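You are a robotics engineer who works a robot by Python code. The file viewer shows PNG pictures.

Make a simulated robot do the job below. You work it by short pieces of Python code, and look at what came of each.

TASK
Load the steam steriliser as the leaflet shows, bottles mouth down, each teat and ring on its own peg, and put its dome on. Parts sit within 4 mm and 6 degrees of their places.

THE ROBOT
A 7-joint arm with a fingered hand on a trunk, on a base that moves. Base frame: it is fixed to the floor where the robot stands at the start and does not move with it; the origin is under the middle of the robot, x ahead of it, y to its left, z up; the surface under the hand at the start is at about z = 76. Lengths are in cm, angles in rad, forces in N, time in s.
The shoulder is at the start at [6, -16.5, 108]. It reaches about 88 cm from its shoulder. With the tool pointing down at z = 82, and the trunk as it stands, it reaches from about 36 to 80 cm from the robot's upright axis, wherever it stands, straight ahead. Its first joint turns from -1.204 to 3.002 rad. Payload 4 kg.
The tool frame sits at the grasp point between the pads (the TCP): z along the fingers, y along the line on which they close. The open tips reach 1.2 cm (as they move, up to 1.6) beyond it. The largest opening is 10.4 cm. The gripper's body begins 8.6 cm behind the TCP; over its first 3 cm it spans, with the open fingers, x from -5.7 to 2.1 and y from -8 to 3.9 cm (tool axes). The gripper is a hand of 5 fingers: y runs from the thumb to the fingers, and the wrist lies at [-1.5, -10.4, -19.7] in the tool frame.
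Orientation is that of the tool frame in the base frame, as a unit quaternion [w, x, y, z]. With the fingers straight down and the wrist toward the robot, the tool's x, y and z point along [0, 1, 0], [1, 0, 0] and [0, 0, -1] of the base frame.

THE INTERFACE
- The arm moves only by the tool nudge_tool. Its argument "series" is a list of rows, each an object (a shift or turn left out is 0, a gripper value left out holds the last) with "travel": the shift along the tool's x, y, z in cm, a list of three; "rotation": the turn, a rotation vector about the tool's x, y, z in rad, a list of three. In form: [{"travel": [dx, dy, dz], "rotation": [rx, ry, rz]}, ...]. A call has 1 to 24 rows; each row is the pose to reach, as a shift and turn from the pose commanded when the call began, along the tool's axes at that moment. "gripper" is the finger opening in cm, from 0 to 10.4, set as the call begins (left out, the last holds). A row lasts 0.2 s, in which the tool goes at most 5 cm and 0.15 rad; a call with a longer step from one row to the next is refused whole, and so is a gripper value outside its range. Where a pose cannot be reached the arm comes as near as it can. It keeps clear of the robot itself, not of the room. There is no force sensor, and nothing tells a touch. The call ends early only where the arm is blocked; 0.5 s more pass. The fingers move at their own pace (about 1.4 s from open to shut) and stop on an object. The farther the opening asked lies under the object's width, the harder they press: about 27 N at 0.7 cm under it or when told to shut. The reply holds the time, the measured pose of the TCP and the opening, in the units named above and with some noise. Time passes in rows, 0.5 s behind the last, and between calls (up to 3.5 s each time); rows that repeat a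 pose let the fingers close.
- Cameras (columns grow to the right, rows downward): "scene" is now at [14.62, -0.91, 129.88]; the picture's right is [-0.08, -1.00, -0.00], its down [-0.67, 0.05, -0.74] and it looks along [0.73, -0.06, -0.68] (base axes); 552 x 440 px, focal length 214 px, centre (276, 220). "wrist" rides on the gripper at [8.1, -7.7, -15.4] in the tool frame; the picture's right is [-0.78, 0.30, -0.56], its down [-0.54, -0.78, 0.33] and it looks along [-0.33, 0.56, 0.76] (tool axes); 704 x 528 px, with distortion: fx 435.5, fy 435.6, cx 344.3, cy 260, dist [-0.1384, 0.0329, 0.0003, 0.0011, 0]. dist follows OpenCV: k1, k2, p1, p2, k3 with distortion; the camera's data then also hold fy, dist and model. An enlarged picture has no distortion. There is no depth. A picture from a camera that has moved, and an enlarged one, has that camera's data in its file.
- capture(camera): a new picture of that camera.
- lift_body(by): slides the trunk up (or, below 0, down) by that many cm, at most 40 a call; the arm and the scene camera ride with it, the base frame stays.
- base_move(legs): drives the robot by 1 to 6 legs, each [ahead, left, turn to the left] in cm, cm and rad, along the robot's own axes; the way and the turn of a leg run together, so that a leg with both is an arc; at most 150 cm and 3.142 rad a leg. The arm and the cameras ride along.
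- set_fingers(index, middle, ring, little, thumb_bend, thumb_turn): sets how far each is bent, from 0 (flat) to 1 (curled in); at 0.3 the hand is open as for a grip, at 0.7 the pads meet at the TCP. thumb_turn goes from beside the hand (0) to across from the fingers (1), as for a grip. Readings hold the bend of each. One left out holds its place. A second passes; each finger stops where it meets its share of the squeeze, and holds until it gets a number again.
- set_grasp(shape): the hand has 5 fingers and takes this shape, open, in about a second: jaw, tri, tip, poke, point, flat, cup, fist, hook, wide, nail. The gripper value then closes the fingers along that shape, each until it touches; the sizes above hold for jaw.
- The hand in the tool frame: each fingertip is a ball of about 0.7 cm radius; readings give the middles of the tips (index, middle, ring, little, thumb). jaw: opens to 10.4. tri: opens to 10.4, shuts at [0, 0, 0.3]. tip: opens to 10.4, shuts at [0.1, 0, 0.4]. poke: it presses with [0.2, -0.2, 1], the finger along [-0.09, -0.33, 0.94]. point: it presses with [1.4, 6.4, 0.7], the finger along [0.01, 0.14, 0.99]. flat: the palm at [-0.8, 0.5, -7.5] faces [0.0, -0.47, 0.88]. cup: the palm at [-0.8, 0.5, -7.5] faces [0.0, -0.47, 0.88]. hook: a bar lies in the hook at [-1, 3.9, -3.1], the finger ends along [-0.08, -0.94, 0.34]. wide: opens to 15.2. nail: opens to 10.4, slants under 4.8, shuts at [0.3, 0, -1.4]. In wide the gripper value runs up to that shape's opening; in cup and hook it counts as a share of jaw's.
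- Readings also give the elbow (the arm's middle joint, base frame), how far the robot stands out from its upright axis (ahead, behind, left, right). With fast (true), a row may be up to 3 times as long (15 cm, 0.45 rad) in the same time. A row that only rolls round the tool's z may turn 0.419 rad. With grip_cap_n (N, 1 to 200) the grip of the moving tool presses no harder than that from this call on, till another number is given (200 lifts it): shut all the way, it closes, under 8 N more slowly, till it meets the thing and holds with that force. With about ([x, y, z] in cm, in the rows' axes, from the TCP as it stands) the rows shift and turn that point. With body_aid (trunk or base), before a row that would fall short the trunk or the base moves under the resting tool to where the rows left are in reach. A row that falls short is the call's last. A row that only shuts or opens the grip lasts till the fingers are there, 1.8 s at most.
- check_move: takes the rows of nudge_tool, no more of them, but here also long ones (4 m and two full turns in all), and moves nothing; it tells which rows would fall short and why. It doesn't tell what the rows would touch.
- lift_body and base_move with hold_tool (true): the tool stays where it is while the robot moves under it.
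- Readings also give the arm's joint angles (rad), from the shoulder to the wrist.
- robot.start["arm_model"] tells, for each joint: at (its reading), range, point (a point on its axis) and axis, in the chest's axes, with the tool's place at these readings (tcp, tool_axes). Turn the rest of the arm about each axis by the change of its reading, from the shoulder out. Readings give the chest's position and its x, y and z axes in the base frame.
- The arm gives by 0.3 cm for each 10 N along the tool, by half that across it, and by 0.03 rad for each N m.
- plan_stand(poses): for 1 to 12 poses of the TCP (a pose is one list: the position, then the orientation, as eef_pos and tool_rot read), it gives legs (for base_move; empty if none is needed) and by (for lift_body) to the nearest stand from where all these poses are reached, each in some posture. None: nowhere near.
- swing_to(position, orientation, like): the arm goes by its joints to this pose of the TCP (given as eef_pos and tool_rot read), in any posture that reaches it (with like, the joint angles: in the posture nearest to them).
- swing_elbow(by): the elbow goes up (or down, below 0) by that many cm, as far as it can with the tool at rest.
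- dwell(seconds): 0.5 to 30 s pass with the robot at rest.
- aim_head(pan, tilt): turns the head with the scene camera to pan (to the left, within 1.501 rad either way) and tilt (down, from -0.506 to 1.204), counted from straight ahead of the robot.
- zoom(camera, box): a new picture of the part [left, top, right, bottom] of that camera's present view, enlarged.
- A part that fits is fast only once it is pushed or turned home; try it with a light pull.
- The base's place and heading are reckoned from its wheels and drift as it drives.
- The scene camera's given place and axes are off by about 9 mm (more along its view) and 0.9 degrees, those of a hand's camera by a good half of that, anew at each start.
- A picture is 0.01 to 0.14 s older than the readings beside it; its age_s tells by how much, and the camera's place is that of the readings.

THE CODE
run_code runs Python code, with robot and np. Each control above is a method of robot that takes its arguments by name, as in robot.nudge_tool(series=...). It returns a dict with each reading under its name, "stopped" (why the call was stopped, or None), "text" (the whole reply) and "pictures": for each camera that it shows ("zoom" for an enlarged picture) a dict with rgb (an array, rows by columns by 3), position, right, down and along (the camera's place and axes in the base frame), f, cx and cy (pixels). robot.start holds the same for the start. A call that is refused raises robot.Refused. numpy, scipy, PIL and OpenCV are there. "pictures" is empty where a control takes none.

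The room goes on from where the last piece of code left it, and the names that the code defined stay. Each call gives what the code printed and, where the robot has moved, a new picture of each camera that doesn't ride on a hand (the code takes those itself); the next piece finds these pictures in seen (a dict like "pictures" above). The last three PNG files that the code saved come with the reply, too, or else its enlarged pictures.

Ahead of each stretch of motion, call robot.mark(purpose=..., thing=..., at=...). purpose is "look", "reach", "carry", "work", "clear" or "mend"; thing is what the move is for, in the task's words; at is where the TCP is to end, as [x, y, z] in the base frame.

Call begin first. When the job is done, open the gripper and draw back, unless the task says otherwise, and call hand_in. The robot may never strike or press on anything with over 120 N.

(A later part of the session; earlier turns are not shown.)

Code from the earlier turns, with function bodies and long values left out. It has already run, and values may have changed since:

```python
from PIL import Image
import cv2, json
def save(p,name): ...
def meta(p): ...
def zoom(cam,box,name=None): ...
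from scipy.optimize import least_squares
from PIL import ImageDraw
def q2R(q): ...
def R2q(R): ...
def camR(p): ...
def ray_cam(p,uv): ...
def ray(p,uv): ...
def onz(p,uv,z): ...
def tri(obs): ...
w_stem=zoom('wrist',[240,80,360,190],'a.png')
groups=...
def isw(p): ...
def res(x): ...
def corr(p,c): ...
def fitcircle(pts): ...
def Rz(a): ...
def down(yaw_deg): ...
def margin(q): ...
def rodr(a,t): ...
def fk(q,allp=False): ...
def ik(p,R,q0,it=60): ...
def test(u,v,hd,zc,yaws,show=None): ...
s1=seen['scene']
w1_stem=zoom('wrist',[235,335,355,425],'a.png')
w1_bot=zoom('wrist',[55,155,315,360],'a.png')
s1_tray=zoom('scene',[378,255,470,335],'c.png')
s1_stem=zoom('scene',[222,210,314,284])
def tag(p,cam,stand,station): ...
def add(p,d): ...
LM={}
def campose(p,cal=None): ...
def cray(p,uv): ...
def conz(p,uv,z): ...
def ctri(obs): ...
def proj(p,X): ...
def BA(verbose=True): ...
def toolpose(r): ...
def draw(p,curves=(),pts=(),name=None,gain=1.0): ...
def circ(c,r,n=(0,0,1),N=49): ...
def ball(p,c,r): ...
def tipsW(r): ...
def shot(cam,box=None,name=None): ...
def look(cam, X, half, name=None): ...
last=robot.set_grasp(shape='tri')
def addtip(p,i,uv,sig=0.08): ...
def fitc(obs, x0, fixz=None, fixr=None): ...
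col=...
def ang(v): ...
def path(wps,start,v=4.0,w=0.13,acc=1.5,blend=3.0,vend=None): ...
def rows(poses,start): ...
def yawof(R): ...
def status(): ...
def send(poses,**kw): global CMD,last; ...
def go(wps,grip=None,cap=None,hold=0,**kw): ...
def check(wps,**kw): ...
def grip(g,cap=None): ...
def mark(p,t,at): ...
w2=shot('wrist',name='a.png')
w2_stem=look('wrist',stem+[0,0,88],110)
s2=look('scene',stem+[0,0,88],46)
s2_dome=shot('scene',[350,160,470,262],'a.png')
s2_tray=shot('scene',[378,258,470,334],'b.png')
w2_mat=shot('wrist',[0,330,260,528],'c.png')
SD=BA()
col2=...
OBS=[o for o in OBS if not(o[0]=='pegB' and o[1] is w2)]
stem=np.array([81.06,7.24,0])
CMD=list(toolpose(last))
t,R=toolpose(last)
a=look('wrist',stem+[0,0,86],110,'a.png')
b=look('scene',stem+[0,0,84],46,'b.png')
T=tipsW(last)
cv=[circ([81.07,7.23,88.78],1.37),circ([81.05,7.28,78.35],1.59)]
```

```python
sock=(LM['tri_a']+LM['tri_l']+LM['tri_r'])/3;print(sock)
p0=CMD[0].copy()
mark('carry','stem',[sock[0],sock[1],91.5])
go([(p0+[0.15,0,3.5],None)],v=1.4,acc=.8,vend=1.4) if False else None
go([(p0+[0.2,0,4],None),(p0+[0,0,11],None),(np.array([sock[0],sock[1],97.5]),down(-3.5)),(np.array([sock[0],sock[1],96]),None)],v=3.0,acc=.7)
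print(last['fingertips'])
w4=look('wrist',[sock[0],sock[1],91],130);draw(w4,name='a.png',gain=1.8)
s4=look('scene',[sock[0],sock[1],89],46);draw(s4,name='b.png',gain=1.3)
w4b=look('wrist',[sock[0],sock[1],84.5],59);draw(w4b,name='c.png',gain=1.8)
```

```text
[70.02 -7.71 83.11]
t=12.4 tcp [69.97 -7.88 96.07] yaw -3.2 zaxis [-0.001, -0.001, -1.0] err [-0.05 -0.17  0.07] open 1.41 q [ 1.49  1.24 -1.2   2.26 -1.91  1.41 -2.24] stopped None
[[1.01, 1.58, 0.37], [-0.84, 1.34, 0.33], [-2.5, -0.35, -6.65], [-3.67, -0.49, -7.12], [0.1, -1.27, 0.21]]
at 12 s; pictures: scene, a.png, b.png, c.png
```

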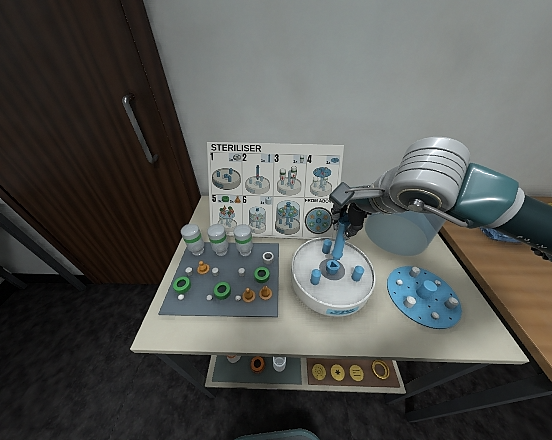

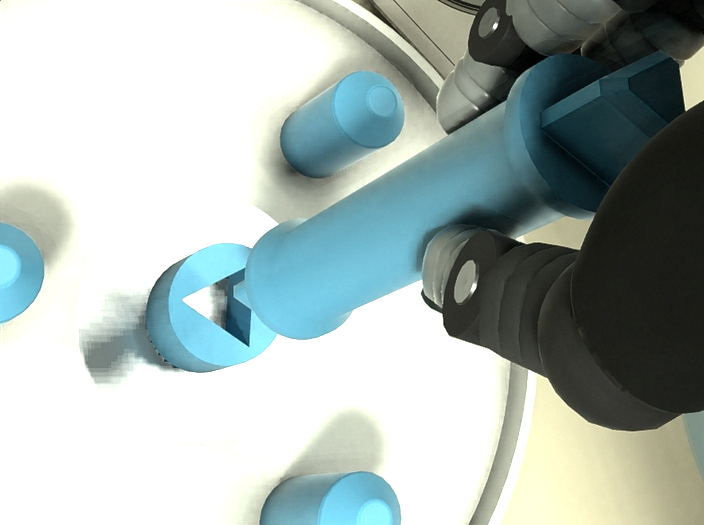

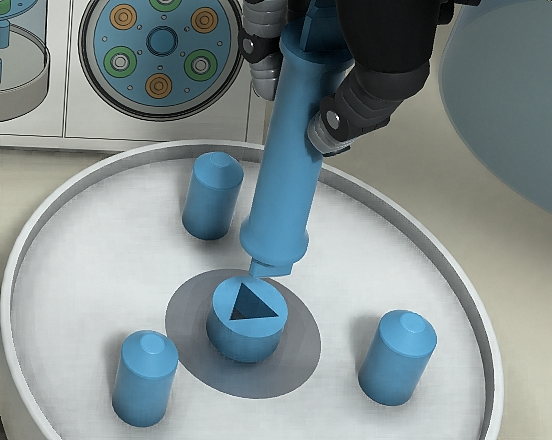

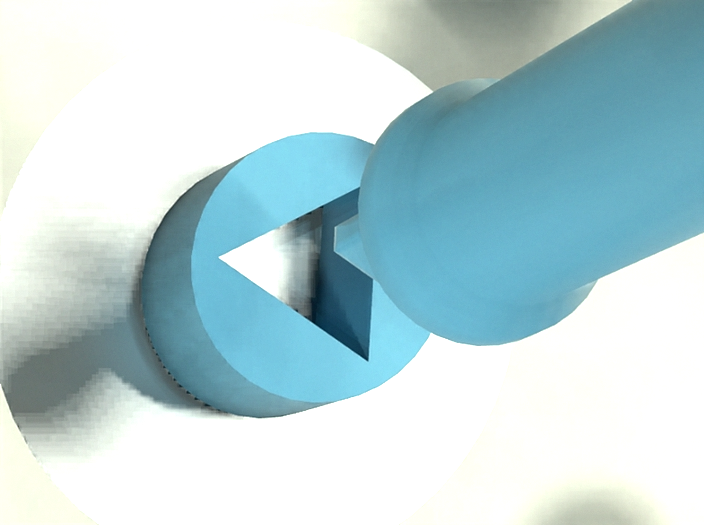

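```python
add(w4b,{'tri_l':(219,257),'tri_r':(368,361)})
add(w4,{'pegB':(381,101),'pegR':(375,515)})
add(s4,{'tri_a':(242,282),'tri_l':(230,321),'tri_r':(278,316),'pegL':(153,343),'pegB':(222,160),'pegR':(412,322)})
SD=BA()
sock=(LM['tri_a']+LM['tri_l']+LM['tri_r'])/3;print(sock,[(round(ang(LM[n]-sock),1),round(np.linalg.norm((LM[n]-sock)[:2]),2)) for n in ('tri_a','tri_l','tri_r','pegB','pegL','pegR')])
from scipy.ndimage import map_coordinates,gaussian_filter
def sample(p,uv):
    g=p.get('_g')
    if g is None: g=p['_g']=gaussian_filter(np.asarray(p['rgb'],float),(0.8,0.8,0))
    return np.stack([map_coordinates(g[...,c],[uv[...,1],uv[...,0]],order=1,mode='nearest') for c in range(3)],-1)
def snap(p,uv,nrm,rng=6):
    uv=np.array(uv,float);nrm=np.array(nrm,float);nrm/=np.linalg.norm(nrm,axis=-1,keepdims=True);s=np.arange(-rng,rng+.01,.25)
    tg=nrm[:,::-1]*[1,-1]
    c=sum(sample(p,uv[:,None]+s[None,:,None]*nrm[:,None]+k*tg[:,None]) for k in (-1.5,0,1.5))/3
    g=np.linalg.norm(c[:,4:]-c[:,:-4],axis=-1);i=g.argmax(1)
    return uv+s[2:-2][i][:,None]*nrm,g.max(1)
def snapline(p,a,b,n=12,rng=6):
    a,b=np.array(a,float),np.array(b,float);d=b-a;pts=a+np.linspace(0,1,n)[:,None]*d
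    return snap(p,pts,np.tile([d[1],-d[0]],(n,1)),rng)[0]
def fitcyl(obs,x0,z0,fixr=None):
    rays=[cray(p,u) for p,us in obs for u in us];O=np.array([a for a,_ in rays]);D=np.array([b for _,b in rays])
    def f(x):
        a=np.array([x[2],x[3],1]);n=np.cross(D,a);n/=np.linalg.norm(n,axis=1)[:,None]
        return np.r_[np.abs(((np.array([x[0],x[1],z0])-O)*n).sum(1))-x[4],0 if fixr is None else 10*(x[4]-fixr)]
    s=least_squares(f,np.array(x0,float),loss='soft_l1',f_scale=.02);return s.x,round(float(np.sqrt((s.fun**2).mean())),3)
E=[(w4,snapline(w4,(312,216),(500,104))),(w4,snapline(w4,(356,307),(418,280))),(s4,snapline(s4,(250,213),(281,68))),(s4,snapline(s4,(307,222),(321,165)))]
print([e[1][[0,-1]] for e in E])
x,e=fitcyl(E,[70,-7.7,0,0,1.08],87);print(np.round(x,3),e)
axp=lambda z:np.array([x[0]+x[2]*(z-87),x[1]+x[3]*(z-87),z]);axd=np.array([x[2],x[3],1])
for p,nm in ((w4,'a.png'),(s4,'b.png')): draw(p,[circ(axp(z),1.37,axd) for z in (87.6,98.3)]+[np.array([axp(85),axp(100)])],name=nm,gain=1.3)
```

```text
scene [ 0.83 -0.47  0.62] [-0.42  0.5   0.47] sd [0.16 0.13 0.21] [0.15 0.17 0.15]
wrist [ 0.23  0.49 -0.89] [-0.15 -0.38 -0.32] sd [0.08 0.08 0.17] [0.14 0.18 0.16] odo [-0.28 -0.36 -0.  ]
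rms 0.66160749145983 [('tTallL', 's_6.2', np.float64(2.1)), ('teatC', 'w1', np.float64(1.8)), ('matFR', 's1', np.float64(1.6)), ('tri_r', 's_12.4', np.float64(1.5)), ('tri_l', 's0', np.float64(1.5)), ('hub', 'w0', np.float64(1.3))]
st {'s0': ([0.01, -0.0, -0.0], [0.01, 0.05, 0.05]), 's1': ([0.0, -0.0, -0.0], [-0.01, 0.02, 0.02]), 's_12.4': ([-0.0, -0.0, 0.0], [0.01, -0.02, -0.02]), 's_6.2': ([0.0, 0.01, 0.01], [-0.02, -0.0, -0.03]), 'w0': ([-0.01, -0.0, 0.01], [0.0, -0.03, -0.04]), 'w1': ([0.01, 0.0, -0.01], [-0.0, -0.0, -0.03]), 'w_12.4': ([-0.01, 0.0, -0.02], [-0.01, -0.02, 0.0]), 'w_6.2': ([-0.0, -0.01, 0.01], [0.02, 0.01, 0.05])}
[70.11 -7.71 83.17] [(np.float64(-9.8), np.float64(1.29)), (np.float64(110.5), np.float64(1.27)), (np.float64(-130.4), np.float64(1.27)), (np.float64(-10.0), np.float64(6.23)), (np.float64(109.7), np.float64(6.2)), (np.float64(-129.4), np.float64(6.17))]
[array([[312.26, 216.43],
       [499.62, 103.36]]), array([[356.4 , 307.92],
       [418.2 , 280.46]]), array([[249.51, 212.9 ],
       [280.51,  67.9 ]]), array([[306.51, 221.88],
       [321.24, 165.06]])]
[69.51 -7.39  0.07 -0.01  1.08] 0.05
at 12 s; pictures: a.png, b.png
```

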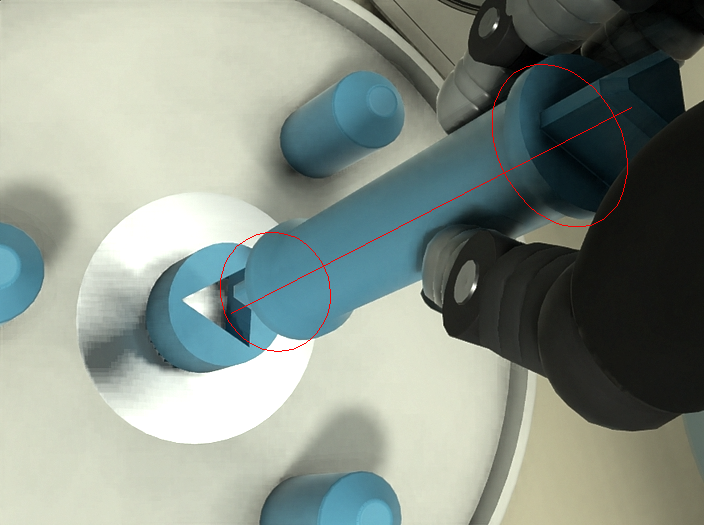

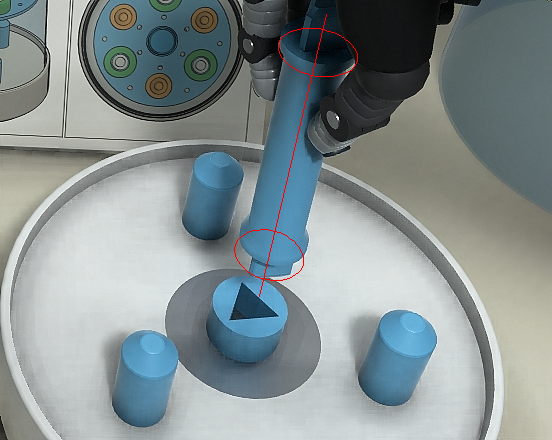

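```python
def crop(p,box,k,gain=1.0,curves=(),pts=(),step=20):
    x0,y0,x1,y1=box;im=Image.fromarray(np.clip(np.asarray(p['rgb'])*float(gain),0,255).astype(np.uint8)).crop(box).resize((int((x1-x0)*k),int((y1-y0)*k)),Image.BICUBIC);d=ImageDraw.Draw(im)
    f=lambda u:((u[0]+.5-x0)*k,(u[1]+.5-y0)*k)
    for c in curves:
        col='red'
        if isinstance(c,tuple): c,col=c
        d.line([f(u) for u in proj(p,c)],fill=col,width=1)
    for X in pts:
        u=f(proj(p,X)[0]);d.line([u[0]-5,u[1],u[0]+5,u[1]],fill='yellow');d.line([u[0],u[1]-5,u[0],u[1]+5],fill='yellow')
    for x in range(-(-x0//step)*step,x1,step): d.line([f((x,0))[0],0,f((x,0))[0],6],fill='red');d.text((f((x,0))[0]+2,6),str(x),fill='red')
    for y in range(-(-y0//step)*step,y1,step): d.line([0,f((0,y))[1],6,f((0,y))[1]],fill='red');d.text((8,f((0,y))[1]-5),str(y),fill='red')
    return im
def side(ims,name):
    im=Image.new('RGB',(sum(i.width for i in ims),max(i.height for i in ims)));x=0
    for i in ims: im.paste(i,(x,0));x+=i.width
    im.save(name)
s4t=look('scene',[70.3,-7.6,97],46)
side([crop(s4,(215,200,335,340),5,1.2),crop(s4t,(220,110,360,270),4.4,2)],'a.png')
w4t=look('wrist',[70.3,-7.6,98.8],59);draw(w4t,name='b.png',gain=3)
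```

```text
at 12 s; pictures: a.png, b.png
```

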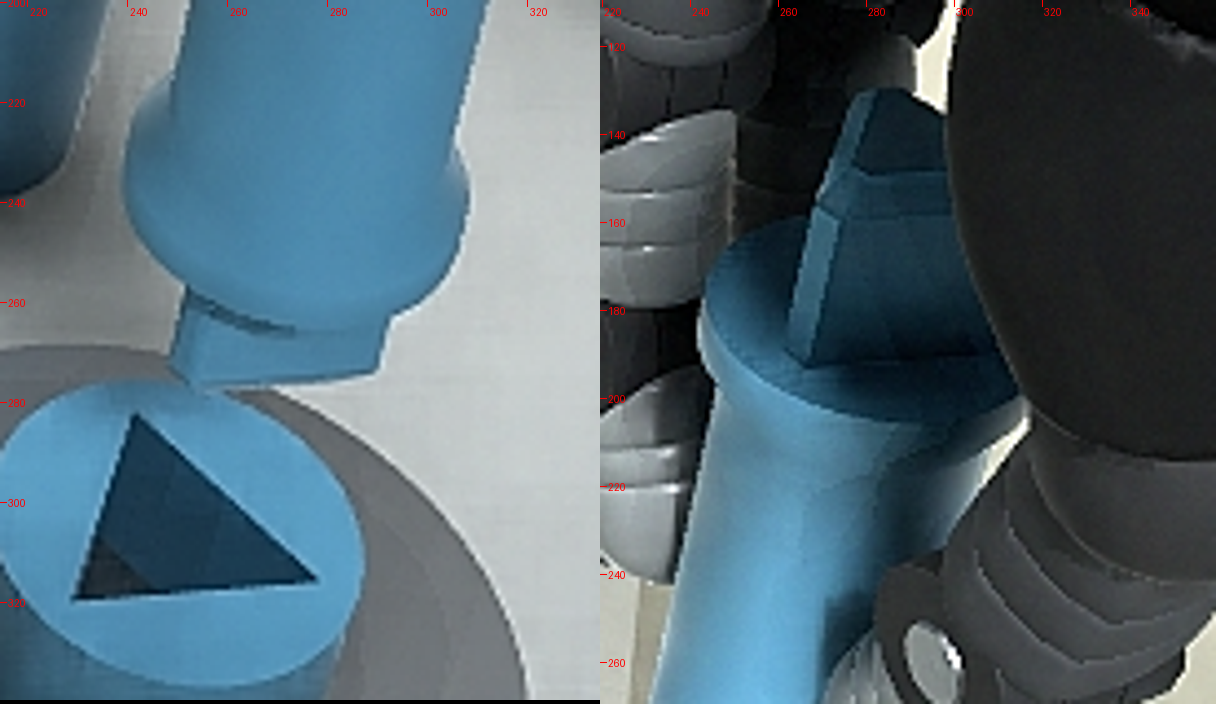

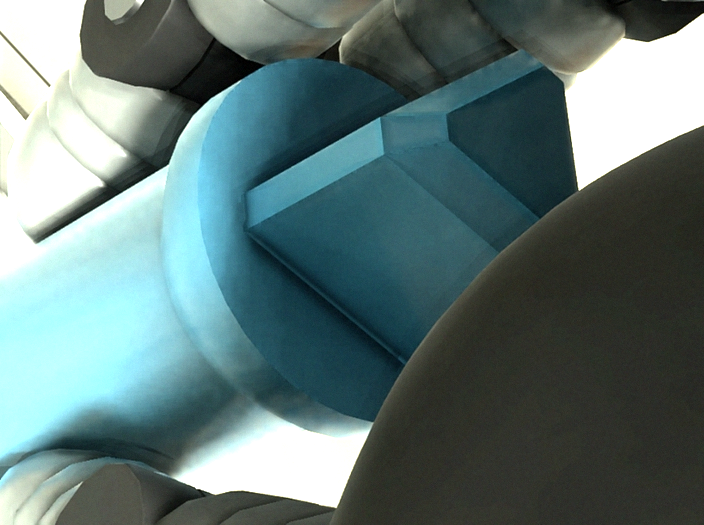

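```python
K={}
for n,o in {'tb1':[(w4t,(246,192)),(s4t,(262.7,189))],'tb2':[(w4t,(247,230)),(s4t,(267.2,192.9))],'ts1':[(w4t,(381,117)),(s4t,(268.6,155.6))],'ts2':[(w4t,(384,154)),(s4t,(273.6,159.5))],'b1':[(w4b,(335,227)),(s4,(248.1,272.9))],'b2':[(w4b,(335,252)),(s4,(252.5,276.9))]}.items():
    K[n],e=ctri(o);print(n,K[n],e)
top=(K['tb1']+K['tb2'])/2;bot=(K['b1']+K['b2'])/2;d=(top-bot)/(top-bot)[2];print('axis',np.round(d,4),np.linalg.norm(top-bot))
br=conz(s4,(290.1,273.9),K['b2'][2]+0.03);print('bottom right',br,ang(br-K['b2']),np.linalg.norm(br-K['b2']))
print('socket edge',ang(LM['tri_r']-LM['tri_l']))
print('top edge',ang(conz(w4t,(405,362),K['tb2'][2]+0.02)-conz(w4t,(247,230),K['tb2'][2])))
print('collar top',fitc([(w4t,[(200,170),(208,120),(245,78),(300,59),(360,70),(400,94),(208,255),(245,335),(310,398),(365,420)]),(s4t,[(243.5,177),(249,166),(260,160),(248,190),(262,200),(285,205),(305,202)])],[70.4,-7.6,98.3,1.37]))
print('collar low',fitc([(w4b,[(360,195),(375,143),(412,101),(366,250),(398,312),(450,341),(500,344)]),(s4,[(239,238),(245,250),(260,261),(280,265),(298,260),(307,247)])],[69.8,-7.6,87.8,1.37]))
```

```text
tb1 [70.46 -6.78 98.61] [0.0, 0.0]
tb2 [70.17 -6.81 98.68] [0.02, 0.02]
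ts1 [ 70.42  -6.64 100.26] [0.03, 0.03]
ts2 [ 70.19  -6.71 100.27] [0.04, 0.04]
b1 [69.53 -6.66 86.66] [0.03, 0.03]
b2 [69.3  -6.76 86.65] [0.04, 0.04]
axis [ 0.07 -0.01  1.  ] 12.017332057229693
bottom right [69.03 -8.27 86.68] -100.25000172104079 1.5377611857020534
socket edge -99.94990343706132
top edge -100.7543502387043
collar top (array([70.56, -7.53, 98.7 ,  1.25]), 0.044)
collar low (array([69.87, -7.62, 88.2 ,  1.35]), 0.022)
at 12 s; pictures: none, as the robot has not moved
```

```python
def align(a,b):
    a=np.array(a,float)/np.linalg.norm(a);b=np.array(b,float)/np.linalg.norm(b);v=np.cross(a,b);s=np.linalg.norm(v)
    return np.eye(3) if s<1e-9 else rodr(v/s,np.arctan2(s,a@b))
t,R=toolpose(last)
ref=np.array([69.85,-7.61,88.2])   # underside of the lower collar
refT=R.T@(ref-t);axT=R.T@np.array([0.072,-0.002,1]);axT/=np.linalg.norm(axT)
Rg=align(R@axT,[0,0,1])@R
CMD=[t,R]
def stem_at(z): return np.array([sock[0],sock[1],z])-Rg@refT
print(refT,stem_at(83.17))
go([(stem_at(85.6),Rg)],v=1.2,w=.03,acc=.6)
t,R=toolpose(last);print('ref now',t+R@refT,'axis',R@axT,last['fingertips'])
w5=look('wrist',[sock[0],sock[1],84],59);s5=look('scene',[sock[0],sock[1],88],46)
cv=[circ(t+R@refT,1.36,R@axT),circ(t+R@(refT+10.5*axT),1.36,R@axT),(circ(sock,1.6),'lime')]
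draw(w5,cv,name='a.png');side([crop(s5,(200,220,340,380),5,1.2,cv)],'b.png')
```

```text
[ 0.27 -0.12  7.87] [69.66 -7.97 91.03]
t=13.6 tcp [69.74 -7.93 93.3 ] yaw -3.3 zaxis [0.072, -0.004, -0.997] err [ 0.08  0.04 -0.16] open 1.4 q [ 1.41  1.3  -1.23  2.33 -2.05  1.3  -2.19] stopped None
ref now [70.2  -7.68 85.44] axis [-0.  0.  1.] [[0.84, 1.6, 0.45], [-0.91, 1.19, 0.41], [-2.5, -0.35, -6.65], [-3.67, -0.49, -7.12], [0.09, -1.34, 0.34]]
at 14 s; pictures: scene, a.png, b.png
```

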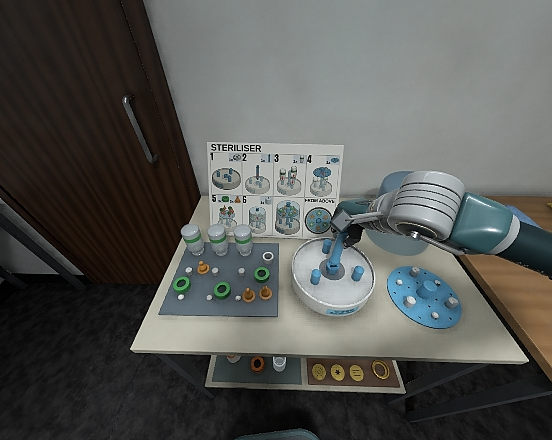

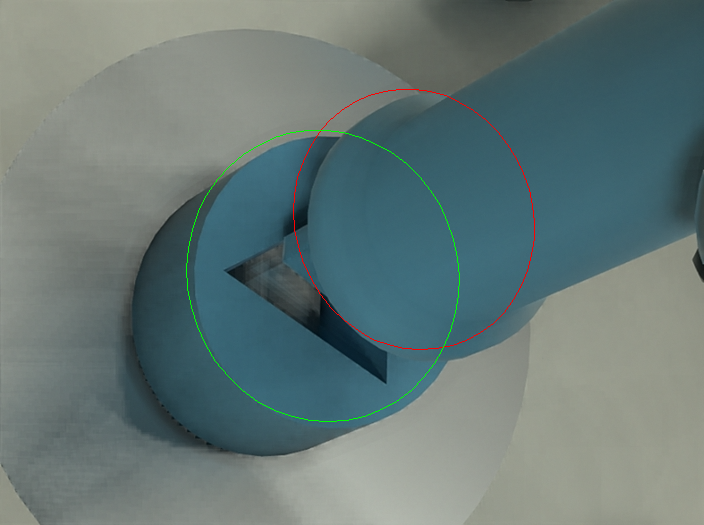

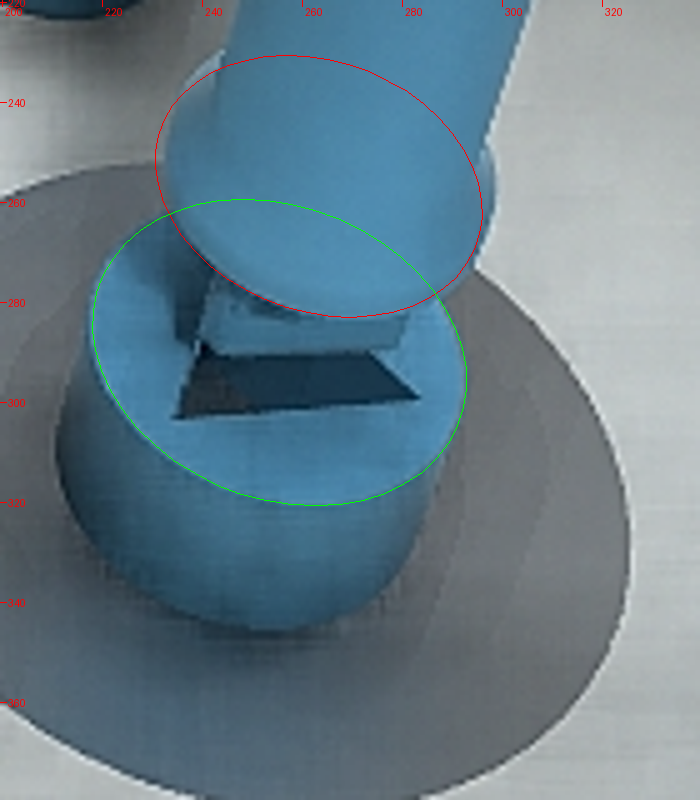

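```python
k1,e1=ctri([(w5,(284,237)),(s5,(239.1,287.1))]);k2,e2=ctri([(w5,(283,258)),(s5,(242.7,290.5))])
tl,e3=ctri([(w5,(225,270)),(s5,(234.1,303.1))]);tr,e4=ctri([(w5,(387,383)),(s5,(283.7,299.1))])
kr=conz(s5,(279.5,289.1),k2[2])
print(k1,k2,kr,e1,e2,ang(kr-k2));print(tl,tr,e3,e4,LM['tri_l'],LM['tri_r'],ang(tr-tl))
lc=fitc([(w5,[(308,215),(320,160),(345,130),(385,102),(315,270),(345,318),(390,350),(440,360)]),(s5,[(232.5,252),(238,266),(250,276),(268,281.5),(284,279),(294,270)])],[70,-7.7,85.4,1.35]);print(lc)
w5t=look('wrist',t+R@(refT+11*axT),59);s5t=look('scene',t+R@(refT+11*axT),46)
cv=[circ(t+R@(refT+10.5*axT),1.33,R@axT)]
side([draw(w5t,cv,gain=3),crop(s5t,(220,150,340,280),4,2,cv)],'a.png')
```

```text
[70.16 -6.96 83.52] [69.94 -7.02 83.55] [69.62 -8.54 83.55] [0.05, 0.05] [0.06, 0.06] -101.93978187250742
[69.74 -6.61 83.05] [69.32 -8.76 83.11] [0.06, 0.06] [0.07, 0.07] [69.66 -6.52 83.15] [69.29 -8.68 83.17] -100.92691672293465
(array([70.15, -7.75, 85.5 ,  1.32]), 0.036)
at 14 s; pictures: a.png
```

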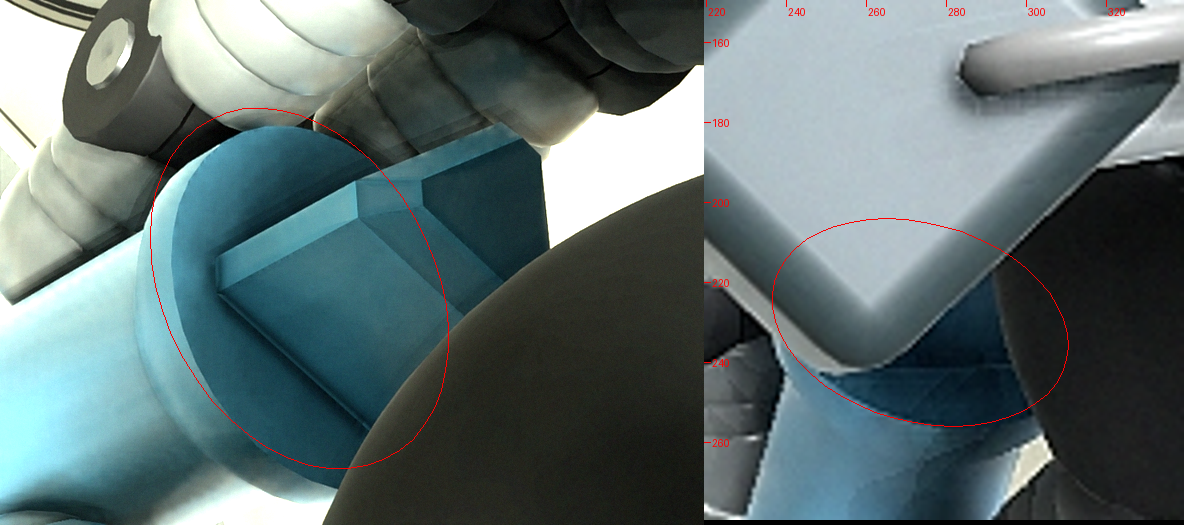

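```python
t,R=toolpose(last);CMD=[t.copy(),R.copy()]
tgt=t+[-0.05,-0.02,-2.65]
mark('work','stem',tgt)
go([(tgt,None)],v=.5,acc=.3,hold=1)
t,R=toolpose(last);print('ref now',t+R@refT,last['fingertips'])
w6=look('wrist',[sock[0],sock[1],84],59);s6=look('scene',[sock[0],sock[1],88],46)
cv=[circ(t+R@refT,1.36,R@axT),(circ(sock,1.55),'lime'),(circ(sock,1.36),'yellow')]
side([draw(w6,cv),crop(s6,(200,220,340,380),3.3,1.2,cv)],'a.png')
```

```text
t=15.3 tcp [69.7  -7.95 91.15] yaw -3.4 zaxis [0.075, -0.006, -0.997] err [ 0.01 -0.    0.5 ] open 1.43 q [ 1.35  1.3  -1.26  2.34 -2.13  1.25 -2.17] stopped None
ref now [70.18 -7.72 83.29] [[0.92, 1.55, 0.33], [-0.91, 1.19, 0.41], [-2.5, -0.35, -6.65], [-3.67, -0.49, -7.12], [0.02, -1.28, 0.33]]
at 15 s; pictures: scene, a.png
```

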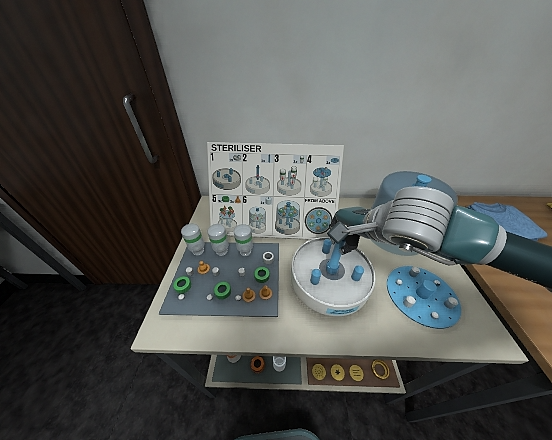

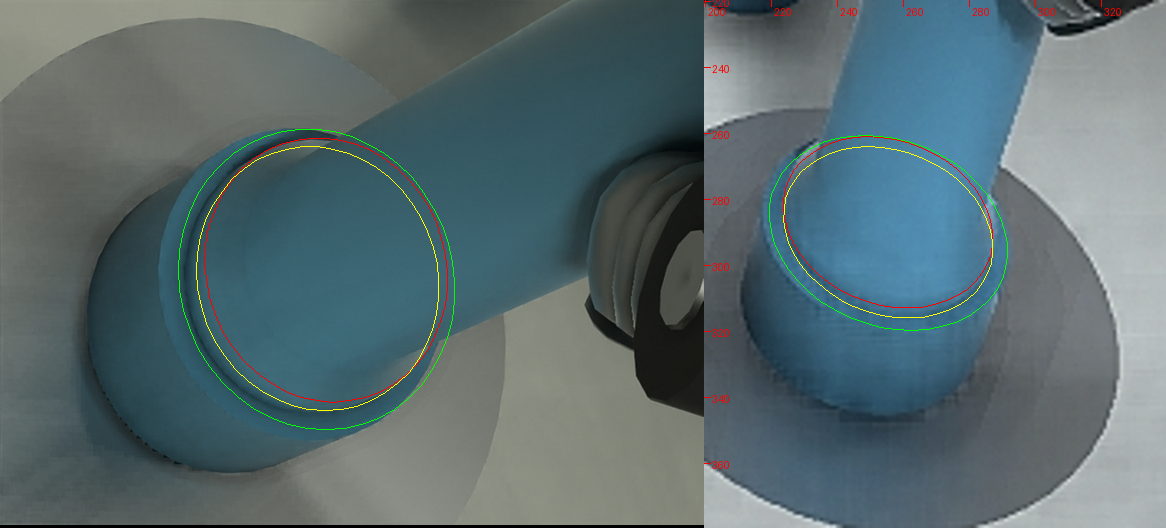

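```python
side([draw(w6,gain=1.6),crop(s6,(205,240,305,355),4.6,1.3)],'a.png')
print(last['text'])
```

```text
time: 15.3
eef_pos: [69.7, -7.95, 91.15]
tool_rot: [0.028, 0.727, 0.685, 0.025]
opening: 1.43
shape: tri
bend: [0.64, 0.66, 1.0, 1.0, 0.65, 1.0]
fingertips: [[0.92, 1.55, 0.33], [-0.91, 1.19, 0.41], [-2.5, -0.35, -6.65], [-3.67, -0.49, -7.12], [0.02, -1.28, 0.33]]
joint angles: [1.351, 1.304, -1.26, 2.34, -2.128, 1.246, -2.168]
elbow: [34.95, -30.84, 106.36]
joints allow a turn about the tool's z of: [5.411, -0.524]
trunk travel left (down, up): [-57.5, 33.5]
robot x, y, heading: [27.63, 20.03, -0.172]
stands out: [51.7, 24.0, 24.0, 56.0]
chest position: [27.58, 19.63, 108.17]
chest axes: [[0.9844, -0.176, -0.0004], [0.176, 0.9844, 0.0028], [-0.0001, -0.0029, 1.0]]
head pan, tilt: [-0.079, 0.74]
at 15 s; pictures: a.png
```

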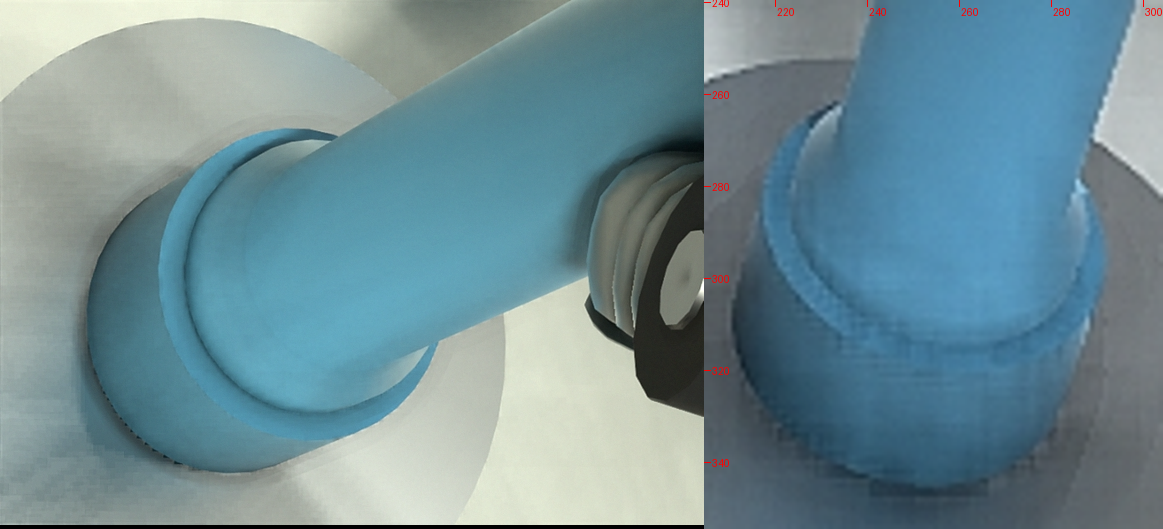

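```python
s7=shot('scene',[172,205,264,279]);crop(s7,(0,40,552,320),2.4,1.3,step=40).save('a.png')
w2b=w2
draw(w1_bot,name='b.png',gain=1.5)
s7m=shot('scene',[160,240,288,322],'c.png')
```

```text
at 15 s; pictures: a.png, b.png, c.png
```

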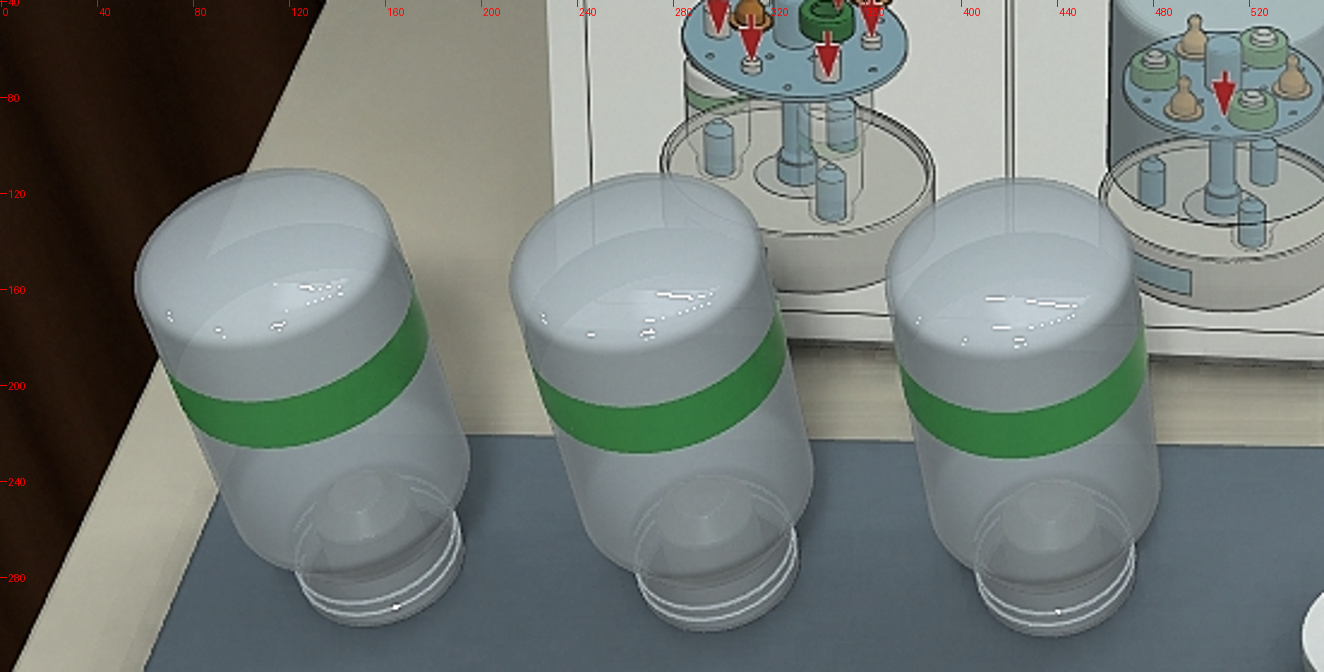

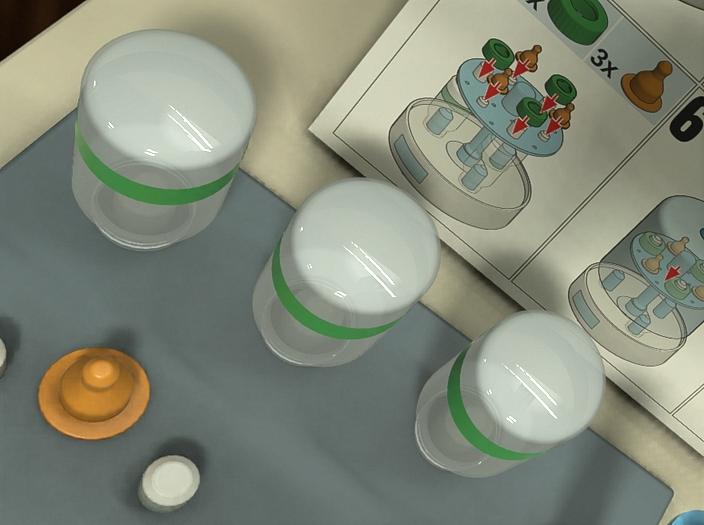

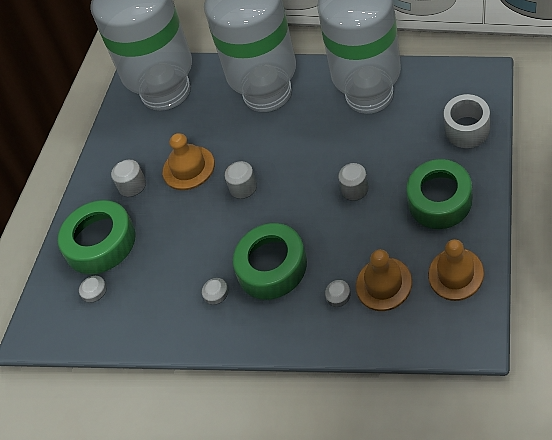

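```python
def C7(pts): return [(x/2.4-.5,y/2.4+40-.5) for x,y in pts]
up={1:[(s7,C7([(172,378),(205,397),(250,402),(310,392),(360,368),(400,330),(412,300)])),(w1_bot,[(78,128),(92,156),(125,180),(165,190),(205,185),(232,170)])],
    2:[(s7,C7([(537,372),(570,397),(625,407),(690,398),(740,372),(768,340)])),(w1_bot,[(280,245),(283,280),(305,308),(340,324),(375,327)])],
    3:[(s7,C7([(903,368),(940,398),(1005,412),(1070,402),(1120,372),(1140,340)])),(w1_bot,[(466,355),(461,385),(472,420),(497,444),(525,454)])]}
lo={1:[(s7,C7([(190,422),(225,443),(270,448),(330,437),(385,405),(420,365)])),(w1_bot,[(78,152),(95,178),(125,198),(165,205),(200,198),(228,180)])],
    2:[(s7,C7([(552,420),(590,446),(640,454),(700,443),(755,410),(780,375)])),(w1_bot,[(272,270),(282,300),(305,325),(340,338),(370,337)])],
    3:[(s7,C7([(912,415),(950,447),(1010,459),(1075,447),(1125,413),(1145,375)])),(w1_bot,[(453,365),(448,395),(460,428),(485,451),(515,460)])]}
mo={1:[(s7,C7([(305,598),(330,620),(370,627),(420,612),(455,580),(465,545)]))],2:[(s7,C7([(642,600),(670,625),(710,632),(760,616),(792,585),(800,555)]))],3:[(s7,C7([(982,600),(1010,628),(1055,637),(1100,622),(1128,595),(1136,565)]))]}
for i,g in zip((1,2,3),([90.5,28],[88.4,21],[86.2,13.6])):
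    print(i,fitc(up[i],g+[83,2.5]),fitc(lo[i],g+[82,2.5]),fitc(mo[i],g+[76.05,1.6],fixz=76.05))
print(ctri([(s7,C7([(1015,250)])[0]),(w1_bot,(537,376))]),ctri([(s7,C7([(636,250)])[0]),(w1_bot,(365,250))]))
print(LM['matFL'],LM['pegB'],LM['pegL'],LM['pegR'])
print('peg',fitc([(w4,[(334,110),(340,88),(360,72),(385,74),(403,100),(398,130),(372,147),(345,138)])],[76.2,-8.8,85,1.1],fixz=85.1))
print('floor', fitc([(w4,[(281,142),(290,165),(315,177),(288,120)]),(s4,[(183,220),(192,235),(210,240),(228,230)])],[76.2,-8.8,81.5,1.1]))
```

```text
1 (array([90.19, 27.9 , 84.74,  2.55]), 0.016) (array([90.2 , 27.94, 83.33,  2.52]), 0.02) (array([90.64, 28.05, 76.05,  1.77]), 0.008)
2 (array([88.23, 20.66, 84.54,  2.57]), 0.024) (array([88.14, 20.7 , 83.19,  2.48]), 0.033) (array([88.52, 20.79, 76.05,  1.79]), 0.005)
3 (array([86.05, 13.4 , 84.57,  2.54]), 0.034) (array([86.05, 13.47, 83.13,  2.47]), 0.039) (array([86.35, 13.51, 76.05,  1.76]), 0.009)
(array([85.87, 13.54, 86.58]), [0.23, 0.23]) (array([87.6 , 20.69, 86.97]), [0.09, 0.09])
[72.38 37.83 76.06] [76.25 -8.8  85.68] [68.02 -1.87 85.68] [ 66.19 -12.47  85.66]
peg (array([76.16, -8.78, 85.1 ,  1.13]), 0.061)
floor (array([76.18, -8.75, 81.28,  1.07]), 0.021)
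at 15 s; pictures: none, as the robot has not moved
```

```python
d={'matFR':(509,375),'matBR':(513,57),'ms1':(92,286),'ms2':(214,288),'ms3':(337,290),'mt1':(125,170),'mt2':(239,171),'mt3':(353,173),'teatA':(179,142),'teatB':(380,259),'teatC':(455,248)}
for n,u in d.items(): print(n,proj(s7m,LM[n])[0]-u)
print(meta(s7m)['position'],meta(s1)['position'])
draw(s7m,[circ(LM['ringC'],1.3),circ(LM['ringC'],2.3),circ(LM['ringB'],1.3),circ(LM['ringA'],1.3)],pts=[LM[n] for n in d]).resize((1104,880),Image.BICUBIC).save('a.png')
```

```text
matFR [-0.73 -1.49]
matBR [-0.16  0.79]
ms1 [-0.31  0.42]
ms2 [0.24 0.69]
ms3 [0.47 0.47]
mt1 [0.47 0.44]
mt2 [-0.81  1.37]
mt3 [-0.98  0.7 ]
teatA [-0.82 -1.23]
teatB [-0.26 -0.53]
teatC [0.03 0.3 ]
[ 41.44  16.39 130.13] [ 41.77  16.5  129.88]
at 15 s; pictures: a.png
```

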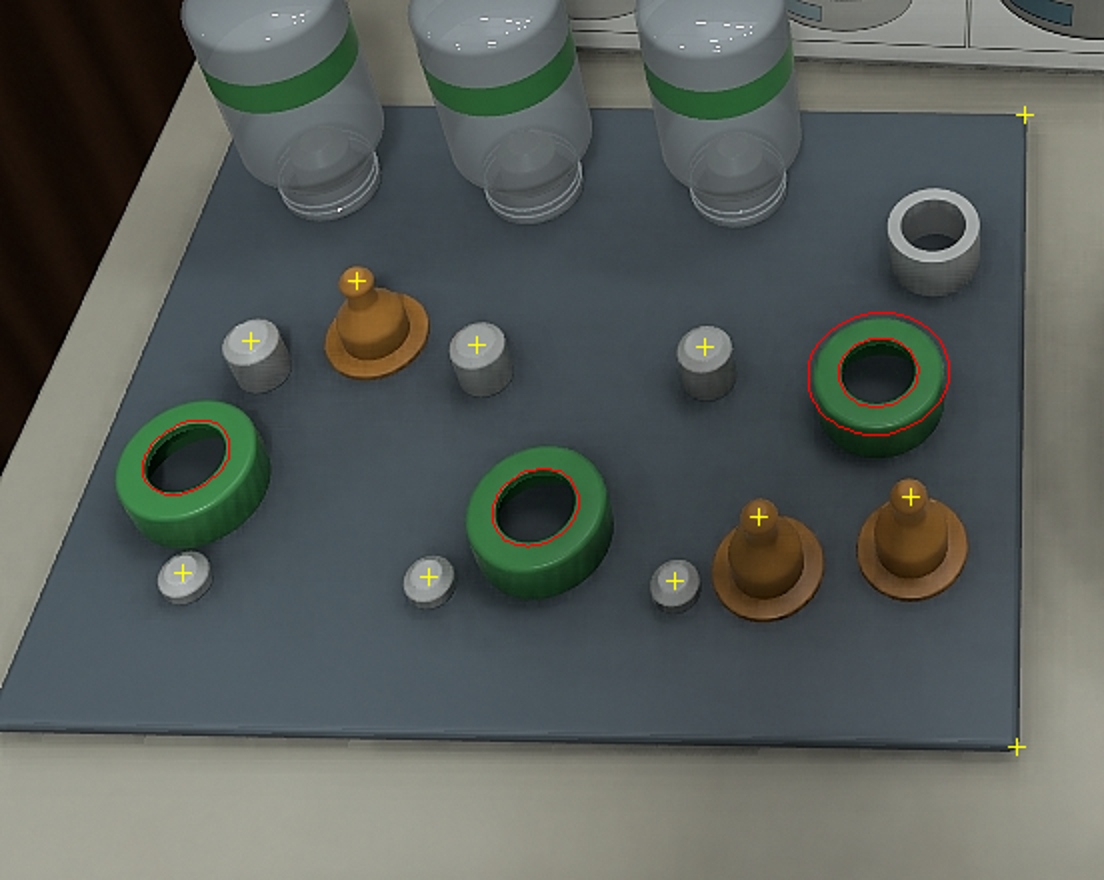

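```python
B={1:np.array([90.25,27.93,0]),2:np.array([88.2,20.7,0]),3:np.array([86.1,13.45,0])}
t,R=toolpose(last)
mark('clear','stem',t+[0,0,6.5])
p0=CMD[0].copy();R0=CMD[1].copy()
ps=[(p0+[0,0,.25],R0),(p0+[0,0,.45],R0)]
Rb=down(-30);off=Rb@np.array([0.05,0.1,0])
ps+=path([(p0+[0,0,8],R0),(B[3]-off+[0,0,96],Rb),(B[3]-off+[0,0,89.5],Rb)],ps[-1],v=4,acc=1.2)
print(len(ps))
send(ps[:6],gripper=7.2) if False else None
mark('reach','bottle',B[3]+[0,0,85])
send(ps,gripper=7.2)
print(last['fingertips'])
def bottle_curves(c,z0=76.3): return [circ([c[0],c[1],z0+8.3],2.52),circ([c[0],c[1],z0+6.9],2.52),circ([c[0],c[1],z0],1.77)]
T=tipsW(last)
w8=look('wrist',B[3]+[0,0,85],130);draw(w8,bottle_curves(B[3])+[(ball(w8,t,.7),'lime') for t in T[[0,1,4]]],name='a.png',gain=1.5)
s8=look('scene',sock+[0,0,4],50);draw(s8,[circ(sock+[0,0,10.5],1.36),circ(sock,1.36)],name='b.png')
```

```text
16
t=18.8 tcp [86.02 13.56 89.61] yaw -29.9 zaxis [-0.001, -0.003, -1.0] err [0.03 0.1  0.11] open 7.25 q [ 1.52  0.29 -1.46  1.65 -2.27  1.73 -1.53] stopped None
[[0.9, 4.25, 0.4], [-0.85, 4.33, 0.4], [-2.48, -0.73, -5.54], [-3.51, -0.77, -6.16], [0.0, -4.43, 0.32]]
at 19 s; pictures: scene, a.png, b.png
```

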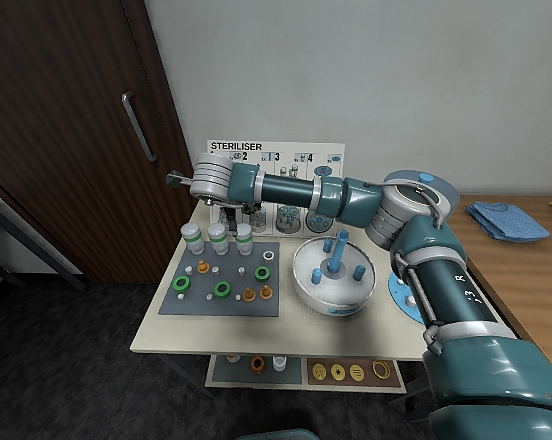

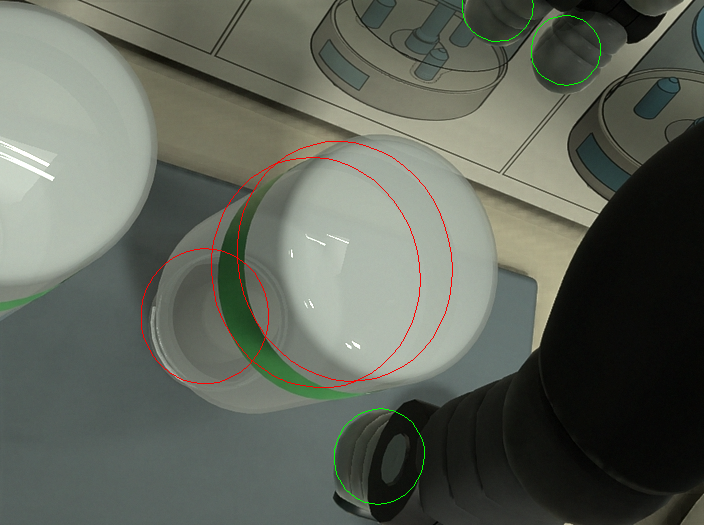

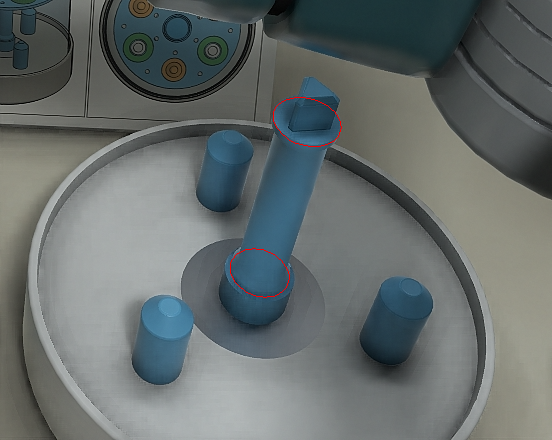

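```python
def lmview(p,names,k=1.0,gain=1.3,half=0.9,size=150):
    # top-down patches around landmarks, to read their offsets
    ims=[]
    for n in names:
        X=LM[n];g=np.linspace(-half,half,size);xx,yy=np.meshgrid(g,g)
        uv=proj(p,np.c_[X[0]-yy.ravel(),X[1]-xx.ravel(),np.full(size*size,X[2])]).reshape(size,size,2).astype(np.float32)
        im=Image.fromarray(np.clip(cv2.remap(np.asarray(p['rgb']),uv[...,0],uv[...,1],cv2.INTER_CUBIC)*float(gain),0,255).astype(np.uint8));d=ImageDraw.Draw(im);c=size/2-.5
        d.line([c-5,c,c+5,c],fill='red');d.line([c,c-5,c,c+5],fill='red');d.text((2,2),n,fill='red');ims.append(im)
    return ims
w8f=shot('wrist');draw(w8f,pts=[LM[n] for n in LM],name='a.png',gain=1.5)
w8m=shot('wrist',[0,300,420,528]);draw(w8m,pts=[LM[n] for n in LM],name='b.png',gain=1.5)
```

```text
at 19 s; pictures: a.png, b.png
```

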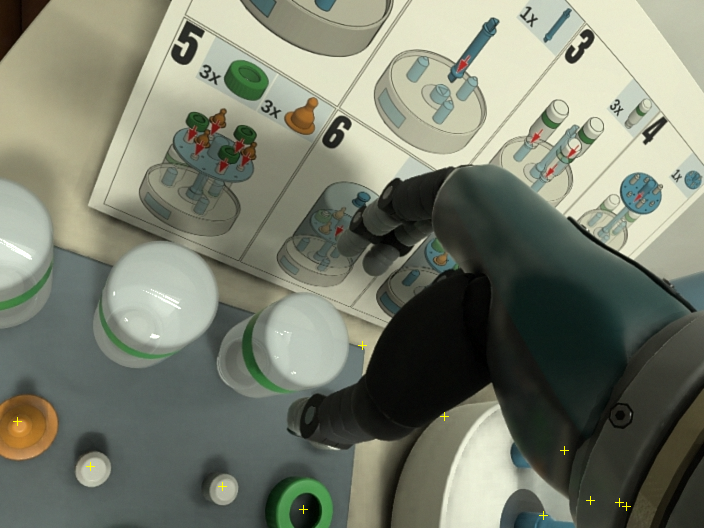

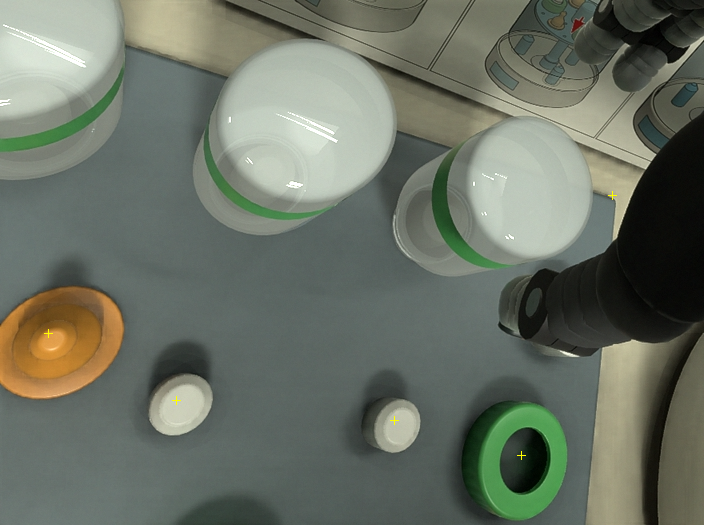

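```python
add(w8m,{'mt2':(181,404),'mt3':(398,424),'ringC':(524,460),'teatA':(49,340)})
add(w8,{'matBR':(538,277)})
add(s7m,{'ms1':(92,286),'ms2':(214,288),'ms3':(337,290),'mt1':(125,170),'mt2':(239,171),'mt3':(353,173),'ringC':(439,186),'ringB':(268,254),'ringA':(93,229)})
add(s8,{'pegL':(166,307),'pegB':(233,137),'pegR':(411,287)})
groups['mat']=['matFL','matFR']
SD=BA()
def band(p,c,z0=76.3,rng=10,arc=75,axis=(0,0,1)):
    # edge points of the green band on the side facing the camera
    o=campose(p)[0];a0=np.arctan2(o[1]-c[1],o[0]-c[0]);out=[]
    for h in (8.3,6.9):
        t=a0+np.radians(np.linspace(-arc,arc,25));X=np.c_[c[0]+2.52*np.cos(t),c[1]+2.52*np.sin(t),np.full(25,z0+h)]
        u=proj(p,X);n=proj(p,X+[0,0,.1])-u;tg=np.gradient(u,axis=0);nn=tg[:,::-1]*[1,-1];nn*=np.sign((nn*n).sum(1))[:,None];nn/=np.linalg.norm(nn,axis=1)[:,None]
        s=np.arange(-rng,rng+.01,.25);col=sample(p,u[:,None]+s[None,:,None]*nn[:,None]);g=(col[...,1]-(col[...,0]+col[...,2])/2)/(col.sum(-1)/3+15)
        dg=(g[:,4:]-g[:,:-4])*(-1 if h>8 else 1);i=dg.argmax(1);ok=dg.max(1)>0.08
        H,W=p['rgb'].shape[:2];v=u+s[2:-2][i][:,None]*nn;ok&=(v[:,0]>2)&(v[:,0]<W-3)&(v[:,1]>2)&(v[:,1]<H-3);out.append(v[ok])
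    return out
for i in (1,2,3):
    pics=[s7,w1_bot]+([w8m] if i==2 else [w8] if i==3 else [])
    bs=[(p,band(p,B[i],rng=14 if p is w8 else 7,arc=65)) for p in pics]
    print(i,[fitc([(p,b[k]) for p,b in bs],list(B[i][:2])+[84,2.5]) for k in (0,1)],[len(b[0]) for p,b in bs])
for n in ['matFL','matBR','ringC','mt3','ms3','pegB','pegL','pegR']: print(n,LM[n])
```

```text
scene [ 0.84 -0.49  0.63] [-0.43  0.47  0.44] sd [0.15 0.13 0.2 ] [0.15 0.16 0.15]
wrist [ 0.24  0.49 -0.95] [-0.19 -0.41 -0.35] sd [0.08 0.08 0.15] [0.14 0.16 0.16] odo [-0.21 -0.34 -0.  ]
rms 0.711745670182045 [('pegL', 's_18.8', np.float64(2.7)), ('tTallL', 's_6.2', np.float64(2.1)), ('matFR', 's1', np.float64(1.9)), ('teatC', 'w1', np.float64(1.7)), ('tri_r', 's_12.4', np.float64(1.6)), ('mt2', 'w0', np.float64(1.6))]
st {'s0': ([0.0, -0.0, -0.0], [0.02, 0.04, 0.06]), 's1': ([0.0, -0.0, -0.01], [-0.01, 0.01, 0.01]), 's_12.4': ([-0.01, -0.0, 0.0], [0.01, -0.02, -0.01]), 's_15.3': ([-0.0, 0.0, 0.0], [-0.02, -0.01, -0.0]), 's_18.8': ([0.01, 0.0, 0.01], [-0.01, -0.0, -0.01]), 's_6.2': ([-0.0, 0.0, 0.01], [-0.02, -0.01, -0.03]), 'w0': ([-0.01, 0.0, 0.0], [0.02, -0.01, -0.05]), 'w1': ([0.02, 0.02, -0.01], [-0.03, 0.03, -0.07]), 'w_12.4': ([-0.01, -0.01, -0.02], [0.02, -0.03, 0.02]), 'w_18.8': ([-0.02, -0.02, 0.02], [0.03, -0.04, 0.04]), 'w_6.2': ([0.01, 0.0, -0.0], [-0.02, 0.0, 0.04])}
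1 [(array([90.16, 27.91, 84.73,  2.53]), 0.021), (array([90.11, 27.9 , 83.4 ,  2.49]), 0.021)] [25, 22]
2 [(array([87.96, 20.69, 84.73,  2.47]), 0.019), (array([87.94, 20.7 , 83.39,  2.45]), 0.02)] [24, 24, 19]
3 [(array([85.85, 13.51, 84.71,  2.47]), 0.018), (array([85.85, 13.51, 83.37,  2.46]), 0.015)] [24, 23, 19]
matFL [72.34 37.83 76.14]
matBR [86.73  2.36 76.33]
ringC [75.8  10.44 78.26]
mt3 [78.22 15.75 78.32]
ms3 [71.03 17.87 77.1 ]
pegB [76.16 -8.71 85.84]
pegL [67.97 -1.79 85.83]
pegR [ 66.14 -12.39  85.82]
at 19 s; pictures: none, as the robot has not moved
```

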